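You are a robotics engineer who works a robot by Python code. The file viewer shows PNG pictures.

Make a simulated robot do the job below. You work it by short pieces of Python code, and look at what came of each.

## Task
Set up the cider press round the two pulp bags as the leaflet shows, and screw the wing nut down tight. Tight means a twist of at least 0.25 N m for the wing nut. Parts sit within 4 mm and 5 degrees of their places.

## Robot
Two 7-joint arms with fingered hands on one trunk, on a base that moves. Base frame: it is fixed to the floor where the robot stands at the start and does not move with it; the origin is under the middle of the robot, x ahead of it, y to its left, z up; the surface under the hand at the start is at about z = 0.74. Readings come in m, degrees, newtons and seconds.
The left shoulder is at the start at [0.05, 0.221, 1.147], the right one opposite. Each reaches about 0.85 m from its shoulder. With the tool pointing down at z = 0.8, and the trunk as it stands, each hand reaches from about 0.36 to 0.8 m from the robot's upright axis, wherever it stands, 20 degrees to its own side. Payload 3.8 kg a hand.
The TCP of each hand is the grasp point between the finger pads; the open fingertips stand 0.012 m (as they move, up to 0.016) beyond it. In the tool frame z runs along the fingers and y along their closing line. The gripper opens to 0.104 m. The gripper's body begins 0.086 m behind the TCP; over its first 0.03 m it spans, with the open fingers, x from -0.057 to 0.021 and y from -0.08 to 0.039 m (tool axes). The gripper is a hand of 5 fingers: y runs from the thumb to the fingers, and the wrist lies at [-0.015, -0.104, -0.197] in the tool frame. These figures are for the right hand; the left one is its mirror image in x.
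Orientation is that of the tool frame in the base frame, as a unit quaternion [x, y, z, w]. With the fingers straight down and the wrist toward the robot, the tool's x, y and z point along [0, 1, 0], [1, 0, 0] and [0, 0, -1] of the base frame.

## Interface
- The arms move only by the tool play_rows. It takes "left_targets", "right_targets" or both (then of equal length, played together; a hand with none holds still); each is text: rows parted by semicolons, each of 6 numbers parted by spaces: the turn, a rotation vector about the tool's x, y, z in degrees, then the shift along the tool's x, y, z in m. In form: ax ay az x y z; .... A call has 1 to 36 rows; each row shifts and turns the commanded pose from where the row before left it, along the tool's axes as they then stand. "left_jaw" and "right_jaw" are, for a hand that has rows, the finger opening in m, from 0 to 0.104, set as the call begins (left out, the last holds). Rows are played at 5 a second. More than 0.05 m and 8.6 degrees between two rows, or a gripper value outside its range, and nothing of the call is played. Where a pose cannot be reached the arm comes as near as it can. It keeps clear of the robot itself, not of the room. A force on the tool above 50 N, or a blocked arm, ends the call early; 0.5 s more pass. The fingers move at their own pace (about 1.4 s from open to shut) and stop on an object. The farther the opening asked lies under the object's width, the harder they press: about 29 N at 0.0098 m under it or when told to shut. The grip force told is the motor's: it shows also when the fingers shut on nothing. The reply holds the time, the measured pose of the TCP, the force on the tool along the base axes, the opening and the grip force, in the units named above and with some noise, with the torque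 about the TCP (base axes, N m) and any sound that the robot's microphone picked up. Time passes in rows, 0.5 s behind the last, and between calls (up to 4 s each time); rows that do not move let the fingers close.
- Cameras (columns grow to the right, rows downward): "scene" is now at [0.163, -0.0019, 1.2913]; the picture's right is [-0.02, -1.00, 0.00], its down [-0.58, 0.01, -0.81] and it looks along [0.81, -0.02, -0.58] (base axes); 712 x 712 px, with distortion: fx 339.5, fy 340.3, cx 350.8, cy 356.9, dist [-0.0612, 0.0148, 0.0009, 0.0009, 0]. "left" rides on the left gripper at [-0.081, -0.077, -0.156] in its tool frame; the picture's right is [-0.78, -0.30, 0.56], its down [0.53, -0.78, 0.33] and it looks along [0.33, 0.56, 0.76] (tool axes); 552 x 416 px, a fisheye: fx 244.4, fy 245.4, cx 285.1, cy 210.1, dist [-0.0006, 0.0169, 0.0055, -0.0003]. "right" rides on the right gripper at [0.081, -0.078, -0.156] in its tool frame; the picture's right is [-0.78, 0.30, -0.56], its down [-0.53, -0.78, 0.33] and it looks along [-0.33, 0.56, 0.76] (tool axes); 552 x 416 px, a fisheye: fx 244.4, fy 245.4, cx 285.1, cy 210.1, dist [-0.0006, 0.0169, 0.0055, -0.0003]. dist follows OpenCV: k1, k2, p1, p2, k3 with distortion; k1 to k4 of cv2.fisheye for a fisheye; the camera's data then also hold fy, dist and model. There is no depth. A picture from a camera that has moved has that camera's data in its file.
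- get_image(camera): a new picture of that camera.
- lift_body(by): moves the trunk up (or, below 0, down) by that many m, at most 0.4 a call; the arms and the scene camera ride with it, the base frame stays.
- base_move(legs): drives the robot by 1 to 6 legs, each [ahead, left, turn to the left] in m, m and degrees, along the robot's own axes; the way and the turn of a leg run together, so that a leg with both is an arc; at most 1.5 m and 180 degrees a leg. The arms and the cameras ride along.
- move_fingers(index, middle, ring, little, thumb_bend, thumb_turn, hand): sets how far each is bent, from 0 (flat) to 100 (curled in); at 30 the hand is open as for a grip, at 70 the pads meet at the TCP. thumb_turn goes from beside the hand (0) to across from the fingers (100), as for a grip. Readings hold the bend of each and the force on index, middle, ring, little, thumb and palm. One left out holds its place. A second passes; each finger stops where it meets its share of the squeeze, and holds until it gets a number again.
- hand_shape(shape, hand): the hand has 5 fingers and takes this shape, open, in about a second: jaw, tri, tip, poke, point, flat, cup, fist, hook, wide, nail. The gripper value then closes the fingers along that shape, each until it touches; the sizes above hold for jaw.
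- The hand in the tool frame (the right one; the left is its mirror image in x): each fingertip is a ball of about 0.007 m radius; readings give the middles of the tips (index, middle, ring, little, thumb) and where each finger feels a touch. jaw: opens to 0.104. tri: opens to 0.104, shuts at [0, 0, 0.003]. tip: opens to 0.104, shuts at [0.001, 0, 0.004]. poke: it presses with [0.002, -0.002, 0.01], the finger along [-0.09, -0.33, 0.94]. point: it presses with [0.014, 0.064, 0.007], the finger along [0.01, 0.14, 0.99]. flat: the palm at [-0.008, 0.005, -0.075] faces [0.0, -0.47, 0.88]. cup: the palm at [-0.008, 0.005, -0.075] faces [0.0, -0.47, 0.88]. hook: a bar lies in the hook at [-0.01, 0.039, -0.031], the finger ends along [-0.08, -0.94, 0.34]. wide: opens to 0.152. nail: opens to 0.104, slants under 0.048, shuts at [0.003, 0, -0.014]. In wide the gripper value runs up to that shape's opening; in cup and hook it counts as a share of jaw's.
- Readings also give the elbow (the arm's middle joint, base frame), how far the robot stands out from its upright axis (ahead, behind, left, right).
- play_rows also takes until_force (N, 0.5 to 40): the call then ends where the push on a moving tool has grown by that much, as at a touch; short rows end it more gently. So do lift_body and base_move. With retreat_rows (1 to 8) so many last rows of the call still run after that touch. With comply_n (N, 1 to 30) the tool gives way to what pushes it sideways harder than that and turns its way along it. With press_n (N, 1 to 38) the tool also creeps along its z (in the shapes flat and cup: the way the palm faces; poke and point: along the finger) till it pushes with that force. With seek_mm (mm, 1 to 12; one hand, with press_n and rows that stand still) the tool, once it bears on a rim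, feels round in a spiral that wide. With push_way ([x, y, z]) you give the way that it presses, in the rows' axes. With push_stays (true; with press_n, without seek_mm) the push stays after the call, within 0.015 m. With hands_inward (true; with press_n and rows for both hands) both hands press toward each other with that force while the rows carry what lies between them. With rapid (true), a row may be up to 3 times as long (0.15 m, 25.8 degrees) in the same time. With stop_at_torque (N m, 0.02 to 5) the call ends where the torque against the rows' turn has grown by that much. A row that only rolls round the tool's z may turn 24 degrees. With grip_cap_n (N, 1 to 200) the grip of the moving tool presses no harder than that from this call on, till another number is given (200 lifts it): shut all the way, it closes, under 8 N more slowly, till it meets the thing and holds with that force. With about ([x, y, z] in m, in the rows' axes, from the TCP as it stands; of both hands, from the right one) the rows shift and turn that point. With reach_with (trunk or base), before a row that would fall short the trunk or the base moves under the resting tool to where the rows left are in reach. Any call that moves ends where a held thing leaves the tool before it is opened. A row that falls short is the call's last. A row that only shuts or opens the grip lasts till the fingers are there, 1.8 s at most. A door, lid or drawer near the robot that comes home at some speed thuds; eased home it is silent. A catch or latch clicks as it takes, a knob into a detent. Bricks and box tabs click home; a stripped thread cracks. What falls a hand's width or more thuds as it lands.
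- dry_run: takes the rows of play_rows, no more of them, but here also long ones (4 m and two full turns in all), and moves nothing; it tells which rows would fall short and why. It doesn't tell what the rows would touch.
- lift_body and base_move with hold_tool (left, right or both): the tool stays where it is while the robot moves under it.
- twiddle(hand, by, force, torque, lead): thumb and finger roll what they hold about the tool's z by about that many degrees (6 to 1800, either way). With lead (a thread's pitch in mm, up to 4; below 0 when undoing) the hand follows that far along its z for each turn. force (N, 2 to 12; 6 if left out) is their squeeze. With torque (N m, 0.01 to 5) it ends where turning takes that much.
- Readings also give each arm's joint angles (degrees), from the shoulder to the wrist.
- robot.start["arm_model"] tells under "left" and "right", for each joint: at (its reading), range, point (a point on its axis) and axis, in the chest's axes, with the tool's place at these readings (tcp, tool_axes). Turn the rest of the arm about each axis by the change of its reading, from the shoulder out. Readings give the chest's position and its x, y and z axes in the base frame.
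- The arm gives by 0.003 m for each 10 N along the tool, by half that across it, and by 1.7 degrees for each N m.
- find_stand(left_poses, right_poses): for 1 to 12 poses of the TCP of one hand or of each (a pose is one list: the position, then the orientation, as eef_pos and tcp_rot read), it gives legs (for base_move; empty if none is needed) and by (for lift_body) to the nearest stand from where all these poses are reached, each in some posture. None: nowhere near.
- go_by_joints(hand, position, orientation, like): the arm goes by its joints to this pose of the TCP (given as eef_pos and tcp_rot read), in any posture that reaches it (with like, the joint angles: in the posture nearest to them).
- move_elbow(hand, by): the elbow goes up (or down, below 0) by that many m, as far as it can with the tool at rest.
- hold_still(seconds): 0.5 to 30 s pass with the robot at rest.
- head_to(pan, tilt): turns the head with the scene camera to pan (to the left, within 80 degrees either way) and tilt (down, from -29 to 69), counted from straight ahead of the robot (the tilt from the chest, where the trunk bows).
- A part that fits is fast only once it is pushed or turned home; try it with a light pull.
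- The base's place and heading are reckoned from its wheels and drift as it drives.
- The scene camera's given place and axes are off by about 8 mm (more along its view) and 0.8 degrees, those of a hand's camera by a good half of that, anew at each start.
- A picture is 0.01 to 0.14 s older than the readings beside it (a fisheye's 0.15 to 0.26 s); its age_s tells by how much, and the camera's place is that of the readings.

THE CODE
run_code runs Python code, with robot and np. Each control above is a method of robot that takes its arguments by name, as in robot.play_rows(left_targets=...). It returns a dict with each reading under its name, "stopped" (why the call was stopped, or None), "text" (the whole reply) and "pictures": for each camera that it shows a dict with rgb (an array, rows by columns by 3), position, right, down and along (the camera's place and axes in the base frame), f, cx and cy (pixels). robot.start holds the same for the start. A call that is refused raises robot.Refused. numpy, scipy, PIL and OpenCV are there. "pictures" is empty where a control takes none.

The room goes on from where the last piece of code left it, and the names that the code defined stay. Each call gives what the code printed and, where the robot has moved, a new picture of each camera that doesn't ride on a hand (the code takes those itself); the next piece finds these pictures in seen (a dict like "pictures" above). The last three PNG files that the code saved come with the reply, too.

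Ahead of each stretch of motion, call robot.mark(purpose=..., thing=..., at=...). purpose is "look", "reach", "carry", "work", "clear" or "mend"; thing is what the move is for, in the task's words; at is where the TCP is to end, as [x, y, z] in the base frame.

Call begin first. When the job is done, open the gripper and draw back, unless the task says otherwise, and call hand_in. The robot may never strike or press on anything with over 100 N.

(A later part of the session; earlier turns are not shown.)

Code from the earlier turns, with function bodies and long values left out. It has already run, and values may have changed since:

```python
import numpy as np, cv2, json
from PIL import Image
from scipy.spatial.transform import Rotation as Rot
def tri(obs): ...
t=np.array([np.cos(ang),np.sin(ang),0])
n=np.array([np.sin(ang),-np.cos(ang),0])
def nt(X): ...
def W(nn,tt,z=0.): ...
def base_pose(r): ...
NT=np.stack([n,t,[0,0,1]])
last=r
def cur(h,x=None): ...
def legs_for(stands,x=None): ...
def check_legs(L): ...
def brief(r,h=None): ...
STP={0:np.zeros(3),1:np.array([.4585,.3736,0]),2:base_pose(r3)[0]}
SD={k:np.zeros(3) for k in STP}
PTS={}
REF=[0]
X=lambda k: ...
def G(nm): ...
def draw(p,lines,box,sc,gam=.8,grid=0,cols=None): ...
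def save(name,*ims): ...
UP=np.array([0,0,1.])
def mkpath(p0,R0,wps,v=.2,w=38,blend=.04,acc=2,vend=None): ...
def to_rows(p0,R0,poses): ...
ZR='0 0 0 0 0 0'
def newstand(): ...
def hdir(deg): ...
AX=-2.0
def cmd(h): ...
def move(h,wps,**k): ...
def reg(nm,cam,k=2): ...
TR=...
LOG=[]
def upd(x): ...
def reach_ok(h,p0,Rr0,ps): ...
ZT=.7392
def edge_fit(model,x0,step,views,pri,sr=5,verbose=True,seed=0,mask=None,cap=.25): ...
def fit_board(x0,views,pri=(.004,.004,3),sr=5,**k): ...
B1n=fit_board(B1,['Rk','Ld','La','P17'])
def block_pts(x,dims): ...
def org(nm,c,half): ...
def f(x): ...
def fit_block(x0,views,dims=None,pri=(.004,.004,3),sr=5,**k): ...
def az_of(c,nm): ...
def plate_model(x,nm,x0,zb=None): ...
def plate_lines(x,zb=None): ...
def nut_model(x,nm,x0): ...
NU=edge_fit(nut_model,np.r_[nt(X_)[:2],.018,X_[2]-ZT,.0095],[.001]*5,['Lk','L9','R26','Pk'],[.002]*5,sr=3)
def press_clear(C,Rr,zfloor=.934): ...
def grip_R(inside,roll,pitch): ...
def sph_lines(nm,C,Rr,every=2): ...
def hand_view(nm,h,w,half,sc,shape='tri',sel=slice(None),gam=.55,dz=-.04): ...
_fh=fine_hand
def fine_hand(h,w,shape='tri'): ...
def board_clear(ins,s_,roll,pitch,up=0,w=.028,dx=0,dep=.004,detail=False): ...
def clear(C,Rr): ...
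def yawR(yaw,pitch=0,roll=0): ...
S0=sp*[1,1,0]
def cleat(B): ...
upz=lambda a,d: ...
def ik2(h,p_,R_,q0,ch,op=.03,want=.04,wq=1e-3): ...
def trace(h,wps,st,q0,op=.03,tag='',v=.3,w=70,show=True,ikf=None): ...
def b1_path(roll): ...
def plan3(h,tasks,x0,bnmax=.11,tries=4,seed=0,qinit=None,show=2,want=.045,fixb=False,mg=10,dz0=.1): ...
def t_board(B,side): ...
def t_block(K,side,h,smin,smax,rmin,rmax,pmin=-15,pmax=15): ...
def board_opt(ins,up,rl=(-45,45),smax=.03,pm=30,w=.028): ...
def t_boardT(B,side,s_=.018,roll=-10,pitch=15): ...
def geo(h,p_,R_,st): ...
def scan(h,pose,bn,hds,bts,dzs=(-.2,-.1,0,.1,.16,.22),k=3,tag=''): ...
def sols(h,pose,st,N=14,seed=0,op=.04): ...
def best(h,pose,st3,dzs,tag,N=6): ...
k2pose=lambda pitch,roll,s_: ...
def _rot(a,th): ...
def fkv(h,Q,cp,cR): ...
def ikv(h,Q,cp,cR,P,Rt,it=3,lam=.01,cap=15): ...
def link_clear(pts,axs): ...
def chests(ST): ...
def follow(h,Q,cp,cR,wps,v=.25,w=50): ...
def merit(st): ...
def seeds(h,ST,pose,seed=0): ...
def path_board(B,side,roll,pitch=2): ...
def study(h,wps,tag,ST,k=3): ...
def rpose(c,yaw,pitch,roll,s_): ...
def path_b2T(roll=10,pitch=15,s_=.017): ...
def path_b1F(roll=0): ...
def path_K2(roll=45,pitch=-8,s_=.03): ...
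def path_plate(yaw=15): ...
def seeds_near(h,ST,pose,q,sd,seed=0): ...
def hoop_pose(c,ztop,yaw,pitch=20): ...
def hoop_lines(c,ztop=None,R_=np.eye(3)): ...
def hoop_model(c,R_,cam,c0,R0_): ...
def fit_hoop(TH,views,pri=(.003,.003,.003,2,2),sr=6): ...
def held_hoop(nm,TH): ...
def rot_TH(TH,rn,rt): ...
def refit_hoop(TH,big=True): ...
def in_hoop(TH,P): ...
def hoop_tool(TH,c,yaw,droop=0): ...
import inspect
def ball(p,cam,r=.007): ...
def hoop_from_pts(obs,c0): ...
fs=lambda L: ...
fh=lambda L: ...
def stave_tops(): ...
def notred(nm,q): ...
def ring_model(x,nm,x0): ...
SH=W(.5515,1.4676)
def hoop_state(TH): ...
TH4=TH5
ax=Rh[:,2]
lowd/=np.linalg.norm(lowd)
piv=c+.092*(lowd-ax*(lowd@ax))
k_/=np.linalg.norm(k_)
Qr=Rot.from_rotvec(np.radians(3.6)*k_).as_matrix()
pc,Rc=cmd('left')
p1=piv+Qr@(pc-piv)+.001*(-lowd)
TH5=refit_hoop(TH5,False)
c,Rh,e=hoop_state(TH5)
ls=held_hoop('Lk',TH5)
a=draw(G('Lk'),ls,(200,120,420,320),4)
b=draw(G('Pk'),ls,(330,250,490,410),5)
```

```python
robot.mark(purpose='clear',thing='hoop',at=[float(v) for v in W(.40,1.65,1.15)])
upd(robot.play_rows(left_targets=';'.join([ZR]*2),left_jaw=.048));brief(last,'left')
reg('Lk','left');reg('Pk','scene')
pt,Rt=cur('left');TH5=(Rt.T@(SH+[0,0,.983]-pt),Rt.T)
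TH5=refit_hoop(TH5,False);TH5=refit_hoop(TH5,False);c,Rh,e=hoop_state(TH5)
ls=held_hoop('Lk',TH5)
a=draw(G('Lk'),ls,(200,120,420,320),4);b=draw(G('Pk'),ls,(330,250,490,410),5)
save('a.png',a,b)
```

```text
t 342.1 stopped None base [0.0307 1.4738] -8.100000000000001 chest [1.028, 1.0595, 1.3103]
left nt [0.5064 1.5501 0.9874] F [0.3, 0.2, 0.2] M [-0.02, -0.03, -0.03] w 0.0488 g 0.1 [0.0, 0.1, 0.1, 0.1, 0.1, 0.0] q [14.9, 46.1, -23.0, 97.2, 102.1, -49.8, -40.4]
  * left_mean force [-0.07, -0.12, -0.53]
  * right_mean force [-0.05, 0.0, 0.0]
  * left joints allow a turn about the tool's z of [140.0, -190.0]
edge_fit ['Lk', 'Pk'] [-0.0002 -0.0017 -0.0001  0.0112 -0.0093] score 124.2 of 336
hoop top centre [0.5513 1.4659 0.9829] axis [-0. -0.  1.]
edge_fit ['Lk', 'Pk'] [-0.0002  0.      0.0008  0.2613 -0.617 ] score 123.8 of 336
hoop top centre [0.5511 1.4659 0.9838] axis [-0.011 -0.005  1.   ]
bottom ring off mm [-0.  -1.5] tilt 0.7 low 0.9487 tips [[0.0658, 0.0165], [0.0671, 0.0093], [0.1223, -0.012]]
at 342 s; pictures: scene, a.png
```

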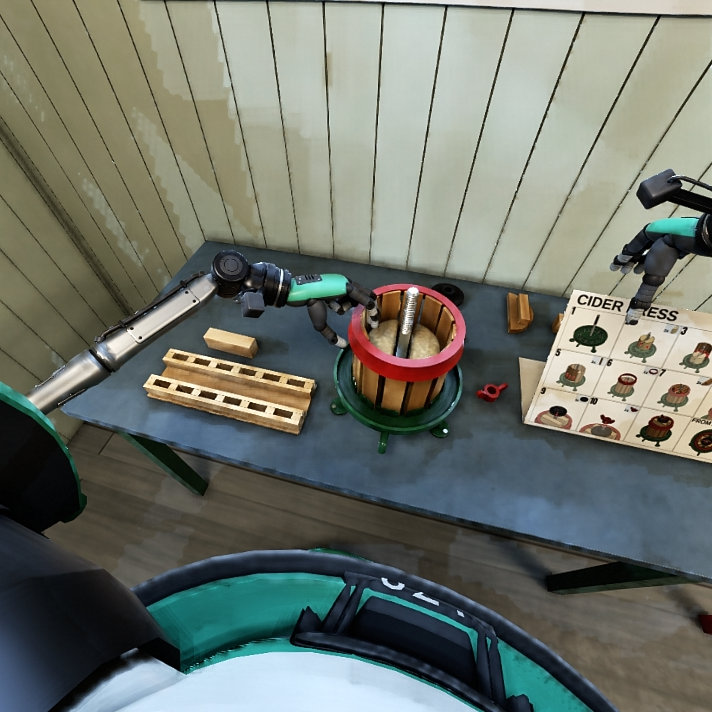

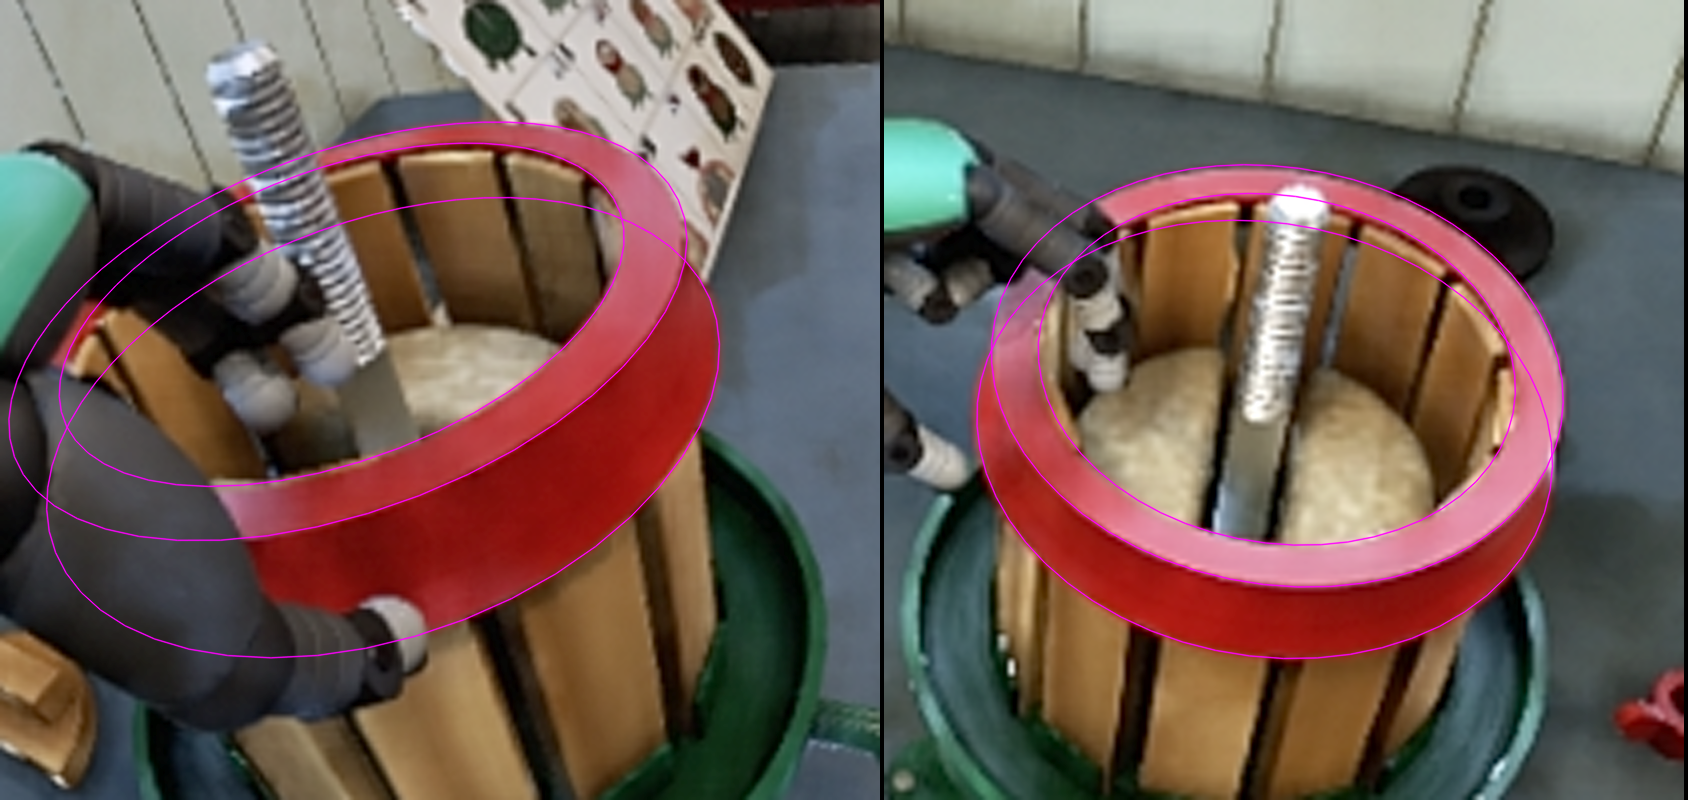

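```python
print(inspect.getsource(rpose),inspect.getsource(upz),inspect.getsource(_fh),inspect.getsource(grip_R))
print(TR)
def k1_pose(c,yaw,z,pitch=-8,roll=10,s_=.028): return (c*[1,1,0]+hdir(yaw+90)*s_+[0,0,z],yawR(yaw,pitch,roll))
# hand clearance at the front place: spindle and back block
def k_clear(h,pose,w,other_n):
    C,Rr=fine_hand(h,w);Xw=C@pose[1].T+pose[0]-S0*[1,1,0];Xl=np.stack([Xw@hdir(AX),Xw@hdir(AX+90),Xw[:,2]],1)
    a,b,_=press_clear(Xl,Rr);d=np.linalg.norm(np.maximum(0,abs(Xl-[other_n,0,.976])-[.017,.064,.02]),axis=1)-Rr
    return [round(float(v.min())*1e3,1) for v in (a,b,d)]
for pitch in (-10,0,10):
  for roll in (0,8,15):
    for s_ in (.02,.026,.032):
        po=k1_pose(S0-hdir(AX)*.0295,AX,.986,pitch,roll,s_)
        print(pitch,roll,s_,k_clear('left',po,.032,.0295),k_clear('left',po,.044,.0295))
```

```text
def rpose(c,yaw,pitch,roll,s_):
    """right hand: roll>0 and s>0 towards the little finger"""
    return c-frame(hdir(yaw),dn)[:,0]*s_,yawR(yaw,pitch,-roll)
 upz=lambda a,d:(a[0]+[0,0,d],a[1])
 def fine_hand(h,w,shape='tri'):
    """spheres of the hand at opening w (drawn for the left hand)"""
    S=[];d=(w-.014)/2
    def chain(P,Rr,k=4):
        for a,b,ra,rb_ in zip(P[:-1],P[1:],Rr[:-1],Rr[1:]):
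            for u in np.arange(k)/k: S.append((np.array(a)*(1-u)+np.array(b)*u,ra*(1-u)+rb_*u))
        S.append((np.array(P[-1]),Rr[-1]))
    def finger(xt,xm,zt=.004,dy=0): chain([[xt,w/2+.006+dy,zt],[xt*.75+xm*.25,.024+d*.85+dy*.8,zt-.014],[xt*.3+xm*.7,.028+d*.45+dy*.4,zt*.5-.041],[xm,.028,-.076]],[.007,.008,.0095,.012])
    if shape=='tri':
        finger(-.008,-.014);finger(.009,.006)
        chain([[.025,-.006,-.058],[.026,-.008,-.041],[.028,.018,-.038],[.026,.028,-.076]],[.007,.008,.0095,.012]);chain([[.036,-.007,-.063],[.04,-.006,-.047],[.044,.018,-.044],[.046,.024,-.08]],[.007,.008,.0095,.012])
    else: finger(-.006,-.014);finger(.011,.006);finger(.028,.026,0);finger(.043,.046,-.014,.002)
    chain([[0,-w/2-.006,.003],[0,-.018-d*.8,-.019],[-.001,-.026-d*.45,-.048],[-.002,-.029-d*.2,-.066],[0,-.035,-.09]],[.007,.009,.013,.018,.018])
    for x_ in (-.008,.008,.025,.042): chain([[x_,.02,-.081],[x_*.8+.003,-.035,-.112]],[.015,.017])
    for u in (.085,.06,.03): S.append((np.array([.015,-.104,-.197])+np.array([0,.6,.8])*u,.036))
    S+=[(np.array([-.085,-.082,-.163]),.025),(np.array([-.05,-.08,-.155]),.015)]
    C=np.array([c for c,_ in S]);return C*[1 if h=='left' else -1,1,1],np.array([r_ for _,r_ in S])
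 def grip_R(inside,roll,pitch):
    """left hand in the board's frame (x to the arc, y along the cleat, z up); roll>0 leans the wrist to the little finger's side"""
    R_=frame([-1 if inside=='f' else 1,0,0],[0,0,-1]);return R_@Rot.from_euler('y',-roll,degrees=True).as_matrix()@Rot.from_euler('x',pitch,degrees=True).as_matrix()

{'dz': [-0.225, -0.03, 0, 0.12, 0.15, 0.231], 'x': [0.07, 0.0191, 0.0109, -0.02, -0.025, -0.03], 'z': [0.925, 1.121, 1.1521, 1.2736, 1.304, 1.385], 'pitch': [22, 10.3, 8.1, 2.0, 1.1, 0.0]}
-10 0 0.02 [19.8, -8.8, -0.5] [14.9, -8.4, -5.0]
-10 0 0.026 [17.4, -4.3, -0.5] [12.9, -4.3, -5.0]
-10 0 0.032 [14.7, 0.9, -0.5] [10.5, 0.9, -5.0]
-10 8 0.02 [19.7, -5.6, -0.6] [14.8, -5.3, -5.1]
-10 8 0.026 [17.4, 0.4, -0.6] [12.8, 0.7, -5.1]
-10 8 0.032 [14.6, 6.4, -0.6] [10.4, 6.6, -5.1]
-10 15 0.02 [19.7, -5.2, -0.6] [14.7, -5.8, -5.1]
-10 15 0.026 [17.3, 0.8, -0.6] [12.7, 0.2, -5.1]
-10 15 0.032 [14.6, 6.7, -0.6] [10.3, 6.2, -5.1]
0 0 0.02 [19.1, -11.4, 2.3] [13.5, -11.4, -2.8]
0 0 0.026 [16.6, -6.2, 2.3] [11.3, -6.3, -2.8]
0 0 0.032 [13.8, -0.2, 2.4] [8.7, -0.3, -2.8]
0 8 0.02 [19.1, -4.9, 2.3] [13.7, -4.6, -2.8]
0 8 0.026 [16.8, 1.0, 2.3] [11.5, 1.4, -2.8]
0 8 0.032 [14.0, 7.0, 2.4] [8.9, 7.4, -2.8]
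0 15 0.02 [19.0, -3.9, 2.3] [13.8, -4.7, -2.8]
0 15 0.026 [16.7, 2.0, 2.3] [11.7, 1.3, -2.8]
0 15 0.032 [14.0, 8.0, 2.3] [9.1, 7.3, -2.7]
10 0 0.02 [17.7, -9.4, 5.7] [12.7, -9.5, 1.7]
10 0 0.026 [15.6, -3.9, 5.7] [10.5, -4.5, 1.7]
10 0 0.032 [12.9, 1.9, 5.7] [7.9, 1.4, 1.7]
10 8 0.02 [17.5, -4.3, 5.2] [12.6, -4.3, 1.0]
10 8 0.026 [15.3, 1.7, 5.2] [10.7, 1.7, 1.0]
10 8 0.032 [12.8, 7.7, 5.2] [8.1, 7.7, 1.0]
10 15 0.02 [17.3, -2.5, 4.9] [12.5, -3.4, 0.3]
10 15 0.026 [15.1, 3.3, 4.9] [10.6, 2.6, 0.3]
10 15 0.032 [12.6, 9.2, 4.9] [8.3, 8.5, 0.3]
at 342 s; pictures: none, as the robot has not moved
```

```python
rng=np.random.default_rng(1)
def STs(N,n_=(.07,.09),t_=(1.19,1.23),hd=(57,63),dz=(-.04,.16)): return np.stack([rng.uniform(*n_,N),rng.uniform(*t_,N),rng.uniform(*hd,N),rng.uniform(*dz,N)],1)
ST=STs(1500)
b=k1_pose(S0-hdir(AX)*.0295,AX,.986,10,11,.032)
r1=study('left',[(W(.40,1.62,1.1),b[1]),upz(b,.05),b,(b[0]+W(0,.04,.09),b[1])],'K1 place',ST)
for yw in (28,-152):
    a=(NU*[1,1,0]+[0,0,ZT+.015],yawR(yw));
    r2=study('left',[upz(a,.1),a,upz(a,.33)],'nut pick %d'%yw,ST)
for y0 in (90,60,30,0,-30):
    wp=[(S0+[0,0,1.066],yawR(y0-k*45)) for k in range(5)]
    r3=study('left',wp,'nut turn from %d'%y0,ST,k=1)
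for y0 in (150,120,90,60):
    wp=[(S0+[0,0,1.066],yawR(y0-k*45)) for k in range(5)]
    r3=study('right',wp,'R nut turn from %d'%y0,ST,k=1)
```

```text
K1 place 637 good 290
    [ 0.09  1.21 57.27  0.02] m 0.060 [ 78.  24. -48.  93.  81. -76.   4.] [ 83.   3. -57.  76.  71. -69.   9.] {'err': 0.0, 'leaf': 0.451, 'press': 0.153, 'mg': 25.831, 'dq': 5.718}
    [ 0.09  1.22 58.1  -0.03] m 0.060 [ 90.  23. -49.  94.  86. -79.   9.] [ 94.   2. -58.  78.  76. -71.  15.] {'err': 0.0, 'leaf': 0.452, 'press': 0.151, 'mg': 24.762, 'dq': 5.75}
    [ 0.09  1.21 57.8   0.  ] m 0.060 [ 89.  29. -59.  94.  91. -70.   6.] [ 93.   6. -67.  78.  81. -63.  13.] {'err': 0.0, 'leaf': 0.452, 'press': 0.151, 'mg': 29.097, 'dq': 6.21}
Traceback (most recent call last):
  File "code201", line 7, in <module>
    a=(NU*[1,1,0]+[0,0,ZT+.015],yawR(yw));
       ~~^~~~~~~~
ValueError: operands could not be broadcast together with shapes (5,) (3,)
at 342 s; pictures: none, as the robot has not moved
```

```python
NC=W(NU[0],NU[1])
for yw in (28,-152):
    a=(NC+[0,0,ZT+.015],yawR(yw));
    r2=study('left',[upz(a,.1),a,upz(a,.33)],'nut pick %d'%yw,ST,k=2)
    r2=study('right',[upz(a,.1),a,upz(a,.33)],'R nut pick %d'%yw,ST,k=2)
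for y0 in (120,90,60,30,0):
    wp=[(S0+[0,0,1.066],yawR(y0-k*45)) for k in range(5)]
    r3=study('left',wp,'nut turn from %d'%y0,ST,k=1)
for y0 in (210,180,150,120,90):
    wp=[(S0+[0,0,1.066],yawR(y0-k*45)) for k in range(5)]
    r3=study('right',wp,'R nut turn from %d'%y0,ST,k=1)
```

```text
nut pick 28 no start
R nut pick 28 479 good 0
    [ 0.07  1.19 59.52  0.16] m 0.003 [-32.  18.  20. 120.   9. -59.  29.] [ -20.   33.   38.  143.   31. -100.   31.] {'err': 0.003, 'leaf': 0.074, 'press': 0.129, 'mg': 1.0, 'dq': 9.422}
    [ 0.07  1.2  58.07  0.15] m -0.004 [-37.  33.  15. 122.  11. -58.  43.] [-32.  46.  43. 143.  41. -92.  42.] {'err': 0.003, 'leaf': 0.074, 'press': 0.136, 'mg': 1.0, 'dq': 9.23}
nut pick -152 no start
R nut pick -152 983 good 0
    [ 0.08  1.22 62.71  0.09] m 0.025 [102.  -1. 131.  95.  54.  75. -39.] [126. -13. 114. 106.  36.  96. -42.] {'err': 0.0, 'leaf': 0.076, 'press': 0.027, 'mg': 9.89, 'dq': 7.731}
    [ 0.07  1.21 61.25  0.15] m 0.025 [ 86.  -1. 130.  80.  61.  78. -34.] [112. -12. 116. 100.  46.  94. -41.] {'err': 0.0, 'leaf': 0.075, 'press': 0.025, 'mg': 10.529, 'dq': 11.405}
nut turn from 120 no start
nut turn from 90 no start
nut turn from 60 no start
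nut turn from 30 189 good 0
    [ 0.08  1.22 57.51  0.05] m -5.463 [ 94. -17. -77.  66.  53. -80.  55.] [  96.  -18.  -66.   25.   99. -114. -120.] {'err': 0.276, 'leaf': 0.386, 'press': 0.188, 'mg': 1.0, 'dq': 17.67}
nut turn from 0 308 good 0
    [ 0.09  1.19 60.44  0.12] m -7.316 [ 65. -22. -51.  59.  38. -75.   0.] [  85.  -18.  -60.   24.   72. -114. -145.] {'err': 0.369, 'leaf': 0.425, 'press': 0.192, 'mg': 1.0, 'dq': 18.026}
R nut turn from 210 301 good 4
    [ 0.08  1.21 61.88  0.09] m 0.034 [ 112.   49. -116.   72.  135. -106. -126.] [ 131.   72. -126.  127.   62.  -81.   88.] {'err': 0.0, 'leaf': 0.222, 'press': 0.187, 'mg': 13.531, 'dq': 15.929}
R nut turn from 180 640 good 17
    [ 0.08  1.21 58.93  0.11] m 0.044 [ 103.   55. -105.   77.  134.  -92. -101.] [ 113.   57. -113.  118.   64.  -98.  117.] {'err': 0.0, 'leaf': 0.245, 'press': 0.187, 'mg': 17.471, 'dq': 16.757}
R nut turn from 150 950 good 1
    [ 0.08  1.22 62.5   0.1 ] m 0.034 [-51. 110.  48.  93. 138. -71. -78.] [ -50.  132.   49.  110.   87. -102.  143.] {'err': 0.0, 'leaf': 0.223, 'press': 0.187, 'mg': 13.495, 'dq': 15.892}
R nut turn from 120 945 good 0
    [ 0.08  1.21 57.48  0.11] m 0.019 [ 122.   71. -125.  102.  124.  -53.  -46.] [ 117.   35. -124.   89.  100. -108.  162.] {'err': 0.0, 'leaf': 0.27, 'press': 0.187, 'mg': 7.475, 'dq': 18.085}
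R nut turn from 90 686 good 0
    [ 0.09  1.2  58.5  -0.01] m -0.402 [ 169.   74. -143.  118.  107.  -60.    6.] [ 149.   23. -146.   80.  138. -112.  171.] {'err': 0.023, 'leaf': 0.183, 'press': 0.184, 'mg': 1.0, 'dq': 14.793}
at 342 s; pictures: none, as the robot has not moved
```

```python
def best_by_dz(h,wp,q,tag,st=(.085,1.21,60),dzs=(-.04,-.02,0,.02,.04,.06,.08,.10,.12,.14),N=120):
    out=[]
    for dz in dzs:
        S_,Q0,cp,cR=seeds_near(h,[(*st,dz)]*N,wp[0],q,[25,20,20,5,30,20,30])
        if not len(S_): out.append((dz,None));continue
        Q,s2=follow(h,Q0,cp,cR,wp);m=merit(s2);i=m.argmax();out.append((dz,round(float(m[i]),3),Q0[i].round().tolist(),{k_:round(float(v_[i]),3) for k_,v_ in s2.items() if k_ not in('table',)}))
    print(tag)
    for o in out: print('  ',*o)
best_by_dz('right',path_b1F(),[85,55,-95,40,120,-50,-50],'b1',dzs=(-.03,0,.02,.04,.06))
best_by_dz('right',path_b2T(),[70,75,-100,50,70,-85,145],'b2',dzs=(0,.02,.04,.06,.1))
best_by_dz('right',path_K2(8,-15,.024),[60,85,-105,65,80,-40,60],'K2',dzs=(.03,.06,.08,.1,.12,.14))
best_by_dz('right',path_plate(),[85,60,-105,50,75,-37,45],'pl',dzs=(.02,.04,.06,.08,.1,.12))
```

```text
b1
   -0.03 0.029 [102.0, 59.0, -112.0, 49.0, 135.0, -46.0, -51.0] {'err': 0.0, 'leaf': 0.057, 'press': 0.099, 'mg': 11.776, 'dq': 12.872}
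   0 0.031 [92.0, 54.0, -107.0, 42.0, 138.0, -45.0, -56.0] {'err': 0.0, 'leaf': 0.078, 'press': 0.09, 'mg': 12.417, 'dq': 13.125}
   0.02 0.033 [87.0, 51.0, -104.0, 35.0, 139.0, -46.0, -60.0] {'err': 0.0, 'leaf': 0.094, 'press': 0.076, 'mg': 13.223, 'dq': 15.391}
   0.04 -19.22 [78.0, 45.0, -89.0, 25.0, 131.0, -50.0, -63.0] {'err': 0.964, 'leaf': 0.126, 'press': 0.03, 'mg': 1.0, 'dq': 22.37}
   0.06 None
b2
   0 0.03 [104.0, 70.0, -130.0, 61.0, 73.0, -100.0, 151.0] {'err': 0.0, 'leaf': 0.03, 'press': 0.033, 'mg': 13.282, 'dq': 12.863}
   0.02 0.034 [98.0, 67.0, -129.0, 57.0, 76.0, -97.0, 151.0] {'err': 0.0, 'leaf': 0.038, 'press': 0.034, 'mg': 14.311, 'dq': 13.567}
   0.04 0.035 [91.0, 63.0, -126.0, 51.0, 77.0, -94.0, 150.0] {'err': 0.0, 'leaf': 0.044, 'press': 0.035, 'mg': 15.671, 'dq': 14.411}
   0.06 0.036 [84.0, 60.0, -124.0, 45.0, 79.0, -92.0, 149.0] {'err': 0.0, 'leaf': 0.05, 'press': 0.036, 'mg': 16.369, 'dq': 16.536}
   0.1 -0.275 [68.0, 48.0, -116.0, 23.0, 80.0, -88.0, 142.0] {'err': 0.017, 'leaf': 0.062, 'press': 0.037, 'mg': 6.385, 'dq': 24.99}
K2
   0.03 0.016 [103.0, 102.0, -114.0, 81.0, 67.0, -66.0, 56.0] {'err': 0.0, 'leaf': 0.016, 'press': 0.109, 'mg': 6.424, 'dq': 9.968}
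   0.06 0.028 [100.0, 97.0, -118.0, 78.0, 70.0, -60.0, 58.0] {'err': 0.0, 'leaf': 0.028, 'press': 0.109, 'mg': 11.423, 'dq': 11.345}
   0.08 0.031 [91.0, 94.0, -116.0, 75.0, 72.0, -55.0, 60.0] {'err': 0.0, 'leaf': 0.036, 'press': 0.109, 'mg': 12.524, 'dq': 12.593}
   0.1 0.037 [85.0, 90.0, -116.0, 71.0, 75.0, -51.0, 61.0] {'err': 0.0, 'leaf': 0.039, 'press': 0.109, 'mg': 14.692, 'dq': 15.485}
   0.12 0.04 [81.0, 87.0, -118.0, 68.0, 77.0, -47.0, 62.0] {'err': 0.0, 'leaf': 0.04, 'press': 0.109, 'mg': 18.177, 'dq': 18.614}
   0.14 0.04 [78.0, 83.0, -120.0, 64.0, 81.0, -44.0, 62.0] {'err': 0.0, 'leaf': 0.04, 'press': 0.109, 'mg': 17.017, 'dq': 20.823}
pl
   0.02 0.038 [101.0, 69.0, -127.0, 60.0, 76.0, -34.0, 54.0] {'err': 0.0, 'leaf': 0.049, 'press': 0.112, 'mg': 15.365, 'dq': 10.82}
   0.04 0.039 [95.0, 66.0, -125.0, 56.0, 78.0, -32.0, 54.0] {'err': 0.0, 'leaf': 0.054, 'press': 0.112, 'mg': 15.707, 'dq': 11.757}
   0.06 0.041 [88.0, 63.0, -122.0, 51.0, 80.0, -30.0, 52.0] {'err': 0.0, 'leaf': 0.058, 'press': 0.113, 'mg': 16.359, 'dq': 13.529}
   0.08 0.043 [80.0, 59.0, -117.0, 44.0, 83.0, -28.0, 49.0] {'err': 0.0, 'leaf': 0.062, 'press': 0.113, 'mg': 17.316, 'dq': 16.484}
   0.1 -0.049 [73.0, 55.0, -112.0, 36.0, 87.0, -27.0, 44.0] {'err': 0.005, 'leaf': 0.072, 'press': 0.113, 'mg': 8.968, 'dq': 28.313}
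   0.12 -0.36 [51.0, 44.0, -45.0, 22.0, 50.0, -34.0, 26.0] {'err': 0.021, 'leaf': 0.076, 'press': 0.11, 'mg': 4.535, 'dq': 23.908}
at 342 s; pictures: none, as the robot has not moved
```

```python
def move2(wl,wr,vl=.2,vr=.2,w=38,dry=False,still=0,**kw):
    rows={}
    for h,wp,v in (('left',wl,vl),('right',wr,vr)):
        p0_,R0_=cmd(h);rows[h]=to_rows(p0_,R0_,mkpath(p0_,R0_,wp,v,w))
    N=max(map(len,rows.values()))+still;a={h+'_targets':';'.join(r+[ZR]*(N-len(r))) for h,r in rows.items()}
    if dry: print(N,robot.dry_run(**a)['text'][:300]);return
    x=upd(robot.play_rows(**a,**kw));brief(x);return x
pc,Rc=cmd('left')
wl=[(pc+[0,0,.05],Rc),(W(.42,1.72,1.15),yawR(-15,8))]
wr=[(W(.56,.96,1.25),yawR(16,2))]
move2(wl,wr,dry=True)
L=legs_for([(.085,1.21,60)]);print(L);check_legs(L)
for x_ in LOG:
    if x_.get('stopped') and ('scan' in x_['stopped'] or 'base' in x_['stopped']): print(x_['time_s'],x_['stopped'],nt(base_pose(x_)[0]),base_pose(x_)[1]+44,x_['stands out'])
print(sorted({(round(nt(base_pose(x_)[0])[0],3),round(nt(base_pose(x_)[0])[1],3),round(base_pose(x_)[1]+44)) for x_ in LOG}))
```

```text
10 left hand would fall short: row 9, 10 (row 9: joint 4 at its end (1 is at the shoulder); short by 0.012 m and 3.0 degrees; the last pose is in reach with the trunk moved by -0.1 m; with reach_with the robot looks for a place from which the rows are in reach)
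left fingertips at the last pose, as now 
[[-0.07073947663246873, -0.2769524737097245, 68.1]]
0 0 [0.0307 1.4738] -8.1 [0.4166 0.9348 0.4184]
0 0.2 [0.0154 1.4189] 5.5 [0.388  0.9079 0.4565]
0 0.4 [0.0134 1.3619] 19.1 [0.3616 0.8621 0.5026]
0 0.6 [0.0249 1.306 ] 32.8 [0.3139 0.7787 0.5529]
0 0.8 [0.0492 1.2544] 46.4 [0.2363 0.7043 0.604 ]
0 1 [0.085 1.21 ] 60.0 [0.1564 0.647  0.6531]
[(np.float64(0.031), np.float64(1.474), -8)]
at 342 s; pictures: scene
```

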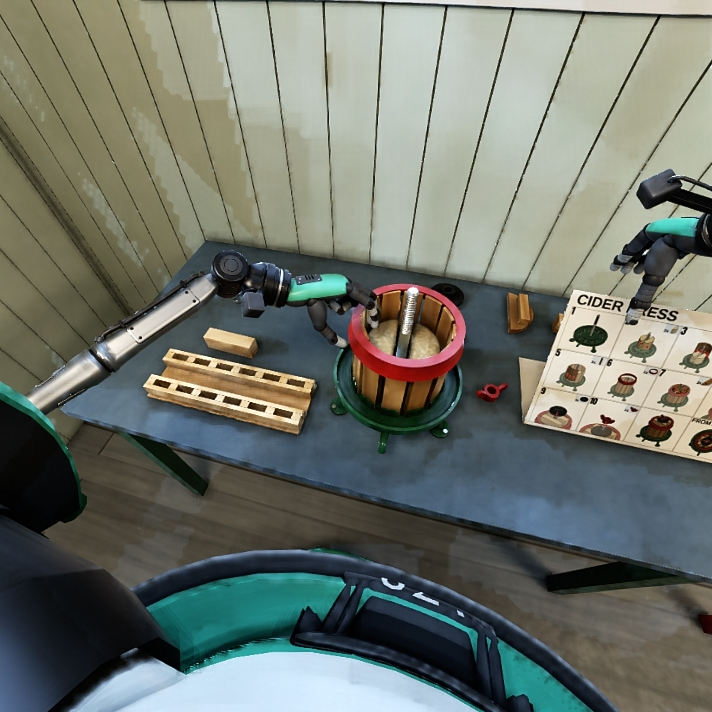

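```python
wl=[(pc+[0,0,.05],Rc),(W(.50,1.76,1.13),yawR(-25,10))]
move2(wl,wr,dry=True)
p0_,R0_=cmd('left');t1=reach_ok('left',p0_,R0_,mkpath(p0_,R0_,wl));p0_,R0_=cmd('right');t2=reach_ok('right',p0_,R0_,mkpath(p0_,R0_,wr))
if t1.startswith('every') and t2.startswith('every'):
    robot.mark(purpose='clear',thing='hoop',at=[float(v) for v in wl[-1][0]])
    move2(wl,wr,left_jaw=.06)
    reg('PA_end','scene')
else: print(t1,t2)
```

```text
9 every row is in reach
left fingertips at the last pose, as now bent (base frame): [[1.585, 0.886, 1.131], [1.602, 0.893, 1.131], [1.6, 0.943, 1.184], [1.609, 0.949, 1.189], [1.571, 0.948, 1.121]]
right fingertips at the last pose, as now bent (base frame): [[1.124, 0.279, 1.249], [1.117, 0.264, 1.24
t 345.2 stopped None base [0.0307 1.4738] -8.100000000000001 chest [1.0282, 1.0589, 1.3083]
left nt [0.5    1.7599 1.1303] F [0.6, -0.8, -0.2] M [0.03, 0.03, 0.07] w 0.0582 g 0.1 [0.0, 0.1, 0.0, 0.0, 0.0, 0.1] q [-26.1, 69.5, 35.6, 125.2, 73.8, -59.1, 6.3]
right nt [0.562  0.9588 1.2489] F [-0.5, -0.2, -0.8] M [0.02, 0.01, -0.02] w 0.1038 g 0.1 [0.0, 0.0, 0.0, 0.0, 0.0, 0.1] q [72.4, 34.8, -3.5, 55.6, 44.5, -97.9, -34.0]
  * left joints allow a turn about the tool's z of [180.0, -160.0]
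  * right joints allow a turn about the tool's z of [130.0, -20.0]
at 345 s; pictures: scene
```

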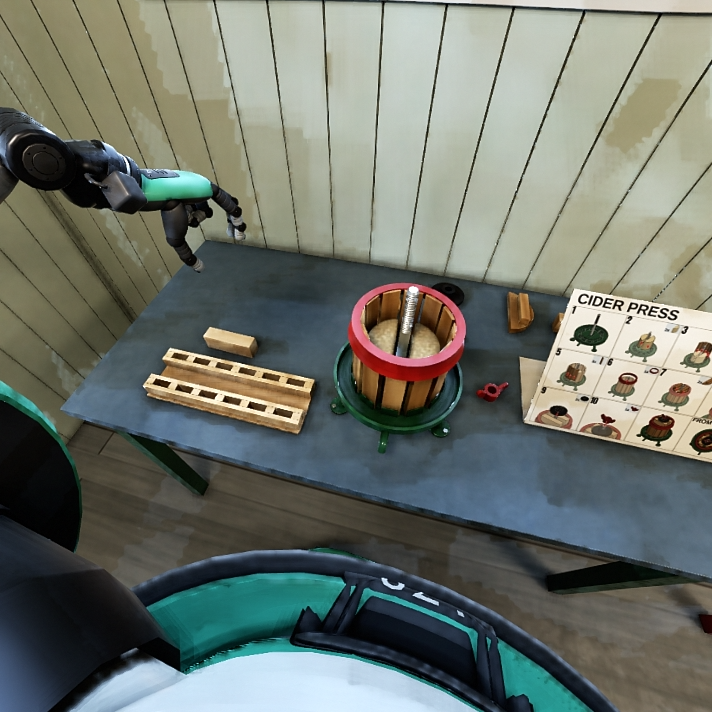

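```python
robot.mark(purpose='reach',thing='half-board',at=[float(v) for v in cleat(B1n)+[0,0,ZT+.036]])
L=legs_for([(.085,1.21,60)])
upd(robot.base_move(legs=[[float(v) for v in l] for l in L]));brief(last)
print(last['text'][:300])
upd(robot.head_to(pan=-42,tilt=42));print(last['head pan, tilt'])
```

```text
t 353.0 stopped stopped in leg 1: the robot was blocked (the scanner: something stands in the base's way); the commanded pose is now the measured one base [0.0747 1.2168] 58.1 chest [0.8745, 0.8143, 1.3103]
left nt [0.0063 1.7624 1.1301] F [-0.3, -0.7, -0.6] M [0.0, -0.01, -0.02] w 0.0582 g 0.1 [0.0, 0.1, 0.1, 0.1, 0.1, 0.0] q [-26.0, 69.6, 35.5, 125.2, 73.8, -59.0, 6.5]
right nt [0.7634 1.4944 1.2499] F [-0.8, -0.5, -0.2] M [0.01, 0.0, 0.0] w 0.1038 g 0.0 [0.0, 0.0, 0.0, 0.0, 0.1, 0.1] q [72.5, 34.8, -3.5, 55.4, 44.5, -97.9, -34.1]
  * stopped in leg 1 the robot was blocked (the scanner: something stands in the base's way); the commanded pose is now the measured one
time_s: 353.0
left_eef_pos: [1.2288, 1.2634, 1.1301]
left_tcp_rot: [0.723, 0.685, 0.061, 0.064]
left_contact_force: [-0.3, -0.7, -0.6]
left_moment: [0.0, -0.01, -0.02]
left_gripper_width: 0.0582
left_grip_force: 0.1
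left_shape: tri
left_bend: [47.0, 47.0, 95.0, 96.0, 49.0, 100.0]
left_finger forces:
[-42.1, 42.0]
at 355 s; pictures: scene
```

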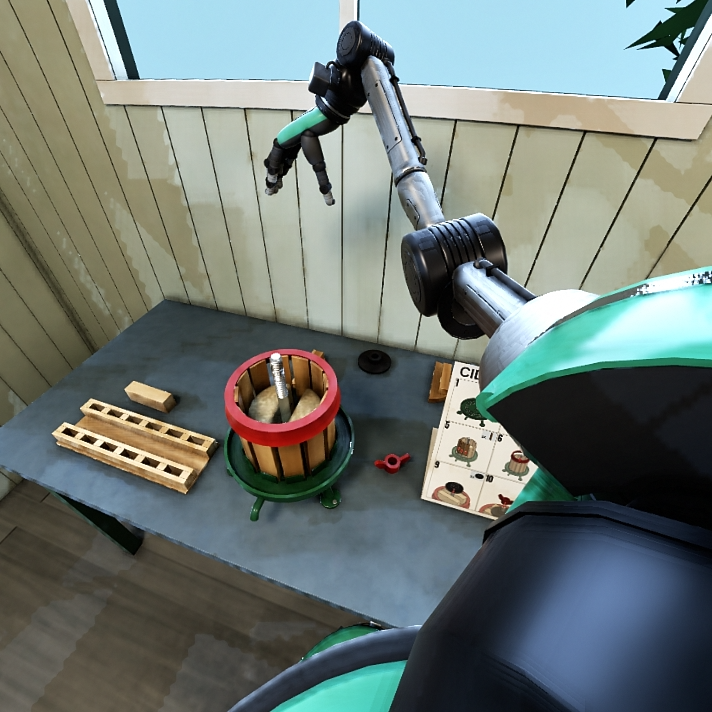

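```python
newstand();print(REF,SD,STP)
reg('PB0','scene');reg('RB0','right')
print([k for k in PTS if not k[-1].isdigit()], len(PTS))
Image.fromarray(draw(G('RB0'),[[X(k)] for k in ('sptop','bolt','bolt2','ltl','lbl')]+hoop_lines(S0,.983),(0,0,552,416),2.5)).save('b.png')
Image.fromarray(draw(G('PB0'),[[X(k)] for k in ('sptop','bolt','bolt2','ltl','lbl')]+hoop_lines(S0,.983),(200,320,500,540),5,grid=20)).save('c.png')
```

```text
[6] {0: array([-0.021 ,  0.0434, -0.0398]), 1: array([-0.0093,  0.0181, -0.0271]), 2: array([-0.0103,  0.0227, -0.0184]), 3: array([-0.0009,  0.0071, -0.0138]), 4: array([-0.0045, -0.0009, -0.0031]), 5: array([ 0., -0.,  0.]), 6: array([0., 0., 0.])} {0: array([0., 0., 0.]), 1: array([0.4585, 0.3736, 0.    ]), 2: array([0.3573, 0.3185, 0.    ]), 3: array([0.8223, 0.8663, 0.    ]), 4: array([1.324 , 1.2208, 0.    ]), 5: array([1.0459, 1.0388, 0.    ]), 6: array([0.899 , 0.8234, 0.    ])}
['bnear', 'bright', 'wfar', 'wnear', 'ltr', 'lbr', 'lbl', 'ltl', 'cbl', 'ctl', 'cbr', 'sptop', 'bag_nt', 'bag_ft', 'bag_nb', 'blk_a', 'blk_b', 'blk_c', 'blk_d', 'blk_ab', 'bolt'] 251
at 355 s; pictures: b.png, c.png
```

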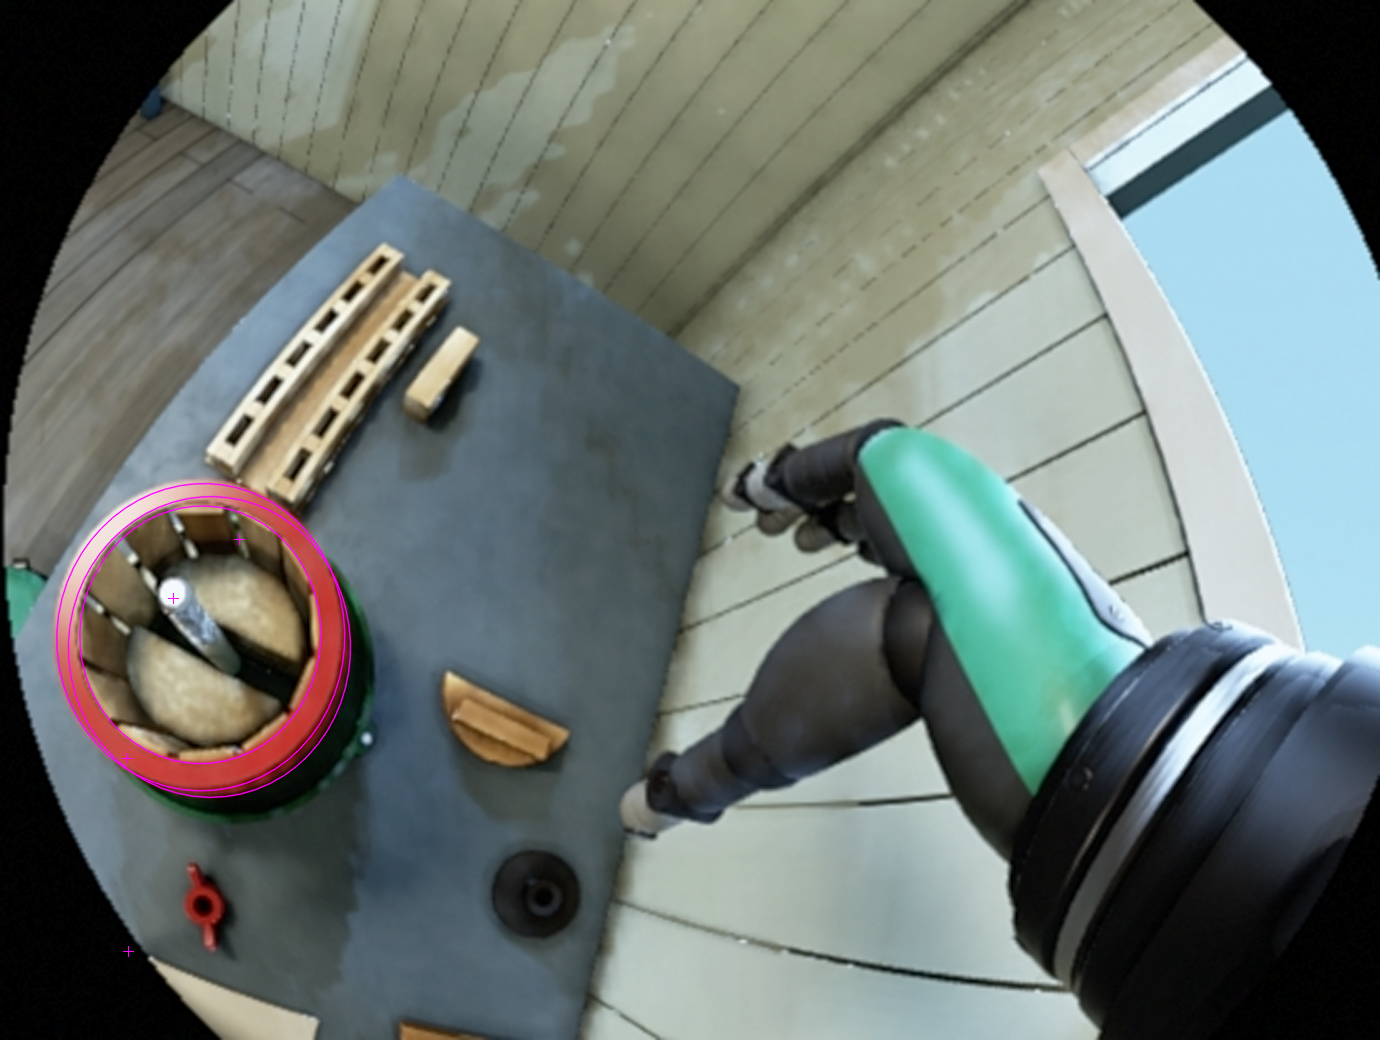

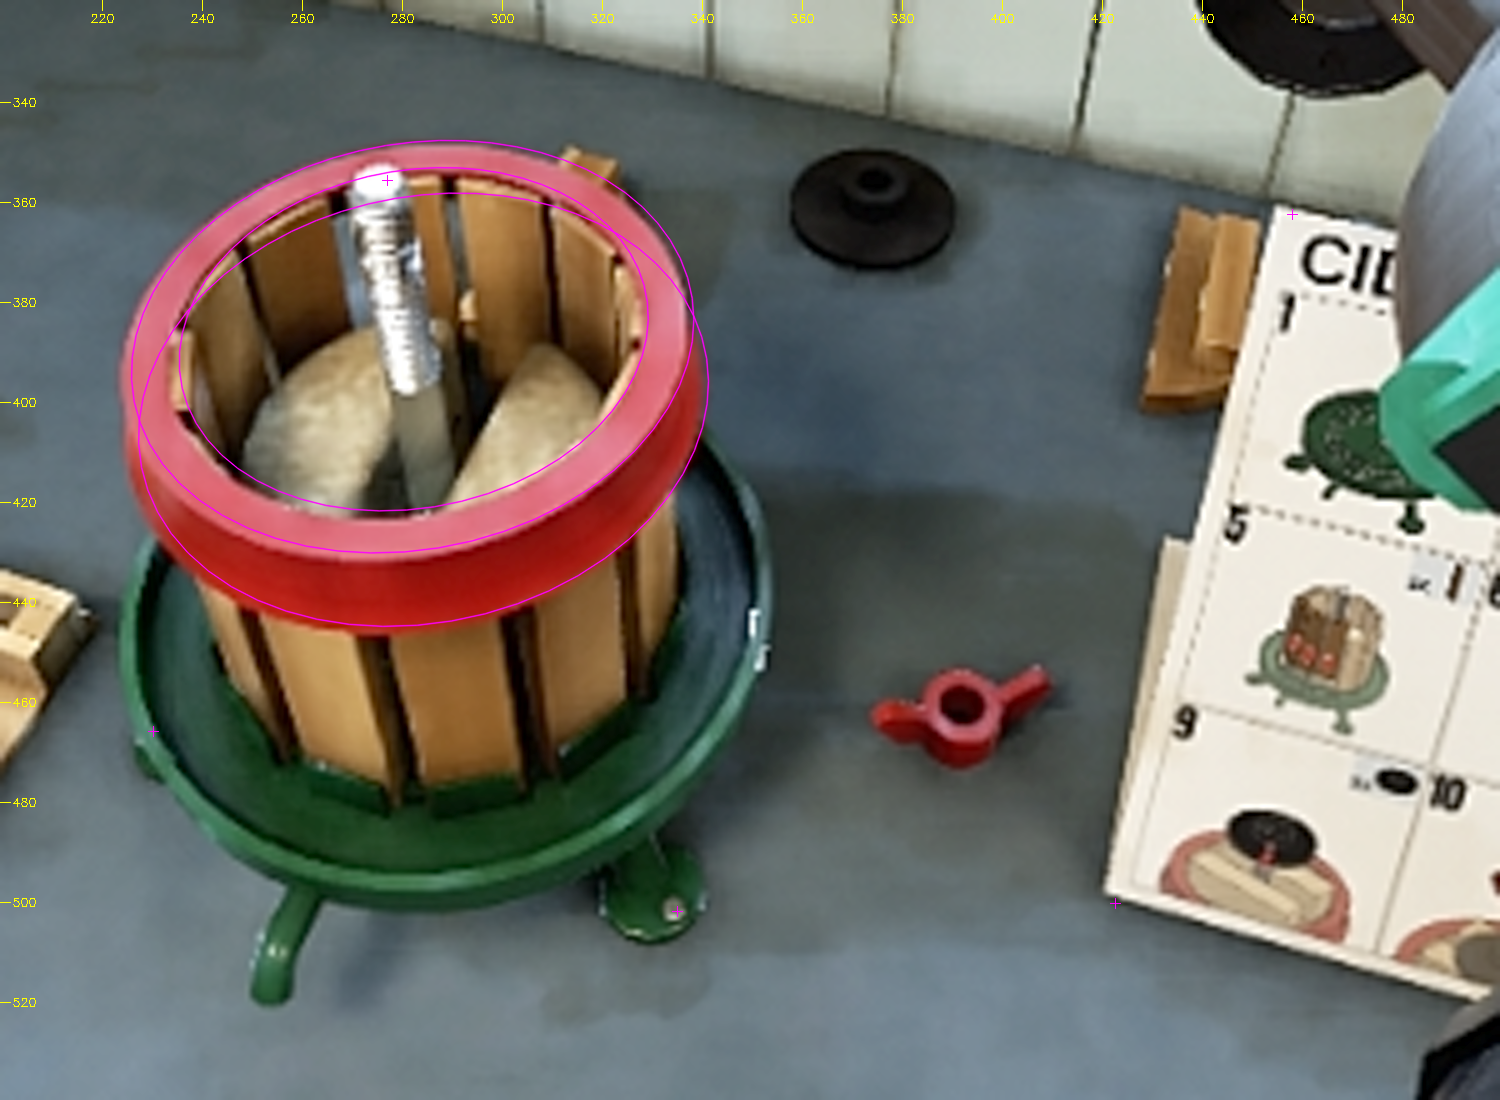

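```python
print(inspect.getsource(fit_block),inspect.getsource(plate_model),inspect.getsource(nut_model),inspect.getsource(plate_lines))
def redmask(nm,q):
    im=G(nm)['rgb'];u,v=int(q[0]),int(q[1]);pa=im[max(0,v-3):v+4,max(0,u-3):u+4].reshape(-1,3).astype(int);return len(pa) and ((pa[:,0]>pa[:,1]*1.4+10).any())
def fit_press(views,c0=None,zs=.001):
    c0=S0*[1,1,0]+[0,0,.983] if c0 is None else c0
    x=edge_fit(lambda x,nm,x0:hoop_model(c0+x[0]*n+x[1]*t+x[2]*UP,np.eye(3),G(nm)['position'],c0,np.eye(3)),np.zeros(3),[.001]*3,views,(.005,.005,zs),5,mask=redmask)
    c=c0+x[0]*n+x[1]*t+x[2]*UP;print(' hoop',nt(c).round(4));return c
for vs in (['PA_end'],['PB0'],['RB0'],['PB0','RB0']): cH=fit_press(vs,zs=.003)
print('spindle top',nt(tri([(G('PB0'),200+379/5-.5,320+181/5-.5),(G('RB0'),172/2.5-.5,592/2.5-.5)])[0]))
b1=fit_board(B1n,['RB0']);b1=fit_board(b1,['RB0'],sr=3)
stB=(*nt(base_pose(last)[0])[:2],base_pose(last)[1]+44)
best_by_dz('right',path_b1F(),[85,55,-95,40,120,-50,-50],'b1',st=stB,dzs=(-.03,-.015,0,.015,.03))
best_by_dz('right',path_b2T(),[70,75,-100,50,70,-85,145],'b2',st=stB,dzs=(-.015,0,.015,.03,.06))
```

```text
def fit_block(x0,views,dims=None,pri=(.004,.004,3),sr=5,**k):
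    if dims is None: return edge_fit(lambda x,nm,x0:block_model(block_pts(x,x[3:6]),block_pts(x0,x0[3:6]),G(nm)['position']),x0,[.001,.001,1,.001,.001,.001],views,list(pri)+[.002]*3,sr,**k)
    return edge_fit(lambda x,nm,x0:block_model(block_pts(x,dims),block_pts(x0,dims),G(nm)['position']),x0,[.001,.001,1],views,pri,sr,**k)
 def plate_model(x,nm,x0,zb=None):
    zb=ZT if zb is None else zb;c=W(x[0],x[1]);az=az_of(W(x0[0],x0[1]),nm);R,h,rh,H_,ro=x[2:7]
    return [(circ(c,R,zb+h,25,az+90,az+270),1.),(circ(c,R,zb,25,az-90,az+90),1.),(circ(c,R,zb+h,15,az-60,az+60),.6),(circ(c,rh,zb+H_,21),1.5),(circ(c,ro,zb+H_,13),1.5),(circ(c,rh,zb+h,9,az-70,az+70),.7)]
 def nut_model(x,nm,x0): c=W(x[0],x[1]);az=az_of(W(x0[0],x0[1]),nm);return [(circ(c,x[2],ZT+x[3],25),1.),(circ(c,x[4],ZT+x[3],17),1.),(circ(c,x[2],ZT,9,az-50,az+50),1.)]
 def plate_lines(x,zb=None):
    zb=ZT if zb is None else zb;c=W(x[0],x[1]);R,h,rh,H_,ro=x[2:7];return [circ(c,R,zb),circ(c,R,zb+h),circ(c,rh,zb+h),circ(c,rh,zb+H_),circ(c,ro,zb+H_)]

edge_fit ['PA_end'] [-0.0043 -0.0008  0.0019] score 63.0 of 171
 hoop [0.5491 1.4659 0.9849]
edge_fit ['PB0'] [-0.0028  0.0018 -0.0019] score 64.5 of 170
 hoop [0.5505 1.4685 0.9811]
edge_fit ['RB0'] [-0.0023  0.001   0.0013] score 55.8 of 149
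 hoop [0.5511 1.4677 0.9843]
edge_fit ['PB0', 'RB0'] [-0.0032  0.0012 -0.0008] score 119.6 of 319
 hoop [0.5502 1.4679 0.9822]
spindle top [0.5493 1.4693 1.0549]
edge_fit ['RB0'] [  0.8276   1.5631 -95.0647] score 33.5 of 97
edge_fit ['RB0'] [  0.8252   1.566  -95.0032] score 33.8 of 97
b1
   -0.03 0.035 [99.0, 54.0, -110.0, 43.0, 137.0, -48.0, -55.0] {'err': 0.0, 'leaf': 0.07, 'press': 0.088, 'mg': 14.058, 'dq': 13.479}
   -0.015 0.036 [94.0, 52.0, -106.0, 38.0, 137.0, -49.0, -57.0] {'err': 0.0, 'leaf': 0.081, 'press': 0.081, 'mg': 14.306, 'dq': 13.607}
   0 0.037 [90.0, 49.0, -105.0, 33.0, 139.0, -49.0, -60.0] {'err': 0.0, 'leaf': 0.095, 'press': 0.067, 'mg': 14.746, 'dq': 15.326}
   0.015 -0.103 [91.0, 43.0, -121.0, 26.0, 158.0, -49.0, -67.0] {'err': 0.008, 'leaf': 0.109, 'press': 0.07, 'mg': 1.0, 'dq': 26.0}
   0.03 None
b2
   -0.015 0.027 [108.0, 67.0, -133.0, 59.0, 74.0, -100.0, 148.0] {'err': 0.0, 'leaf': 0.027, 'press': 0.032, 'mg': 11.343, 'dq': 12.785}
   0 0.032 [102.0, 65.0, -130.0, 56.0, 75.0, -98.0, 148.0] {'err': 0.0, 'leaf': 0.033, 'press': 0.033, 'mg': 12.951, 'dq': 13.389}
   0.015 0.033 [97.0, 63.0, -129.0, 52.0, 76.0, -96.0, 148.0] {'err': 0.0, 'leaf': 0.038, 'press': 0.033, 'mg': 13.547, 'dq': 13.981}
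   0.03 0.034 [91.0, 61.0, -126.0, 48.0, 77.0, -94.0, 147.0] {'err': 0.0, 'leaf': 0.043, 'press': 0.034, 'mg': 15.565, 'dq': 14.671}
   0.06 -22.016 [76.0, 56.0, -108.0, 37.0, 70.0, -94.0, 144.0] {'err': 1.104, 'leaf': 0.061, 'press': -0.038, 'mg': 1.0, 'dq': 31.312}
at 355 s; pictures: none, as the robot has not moved
```

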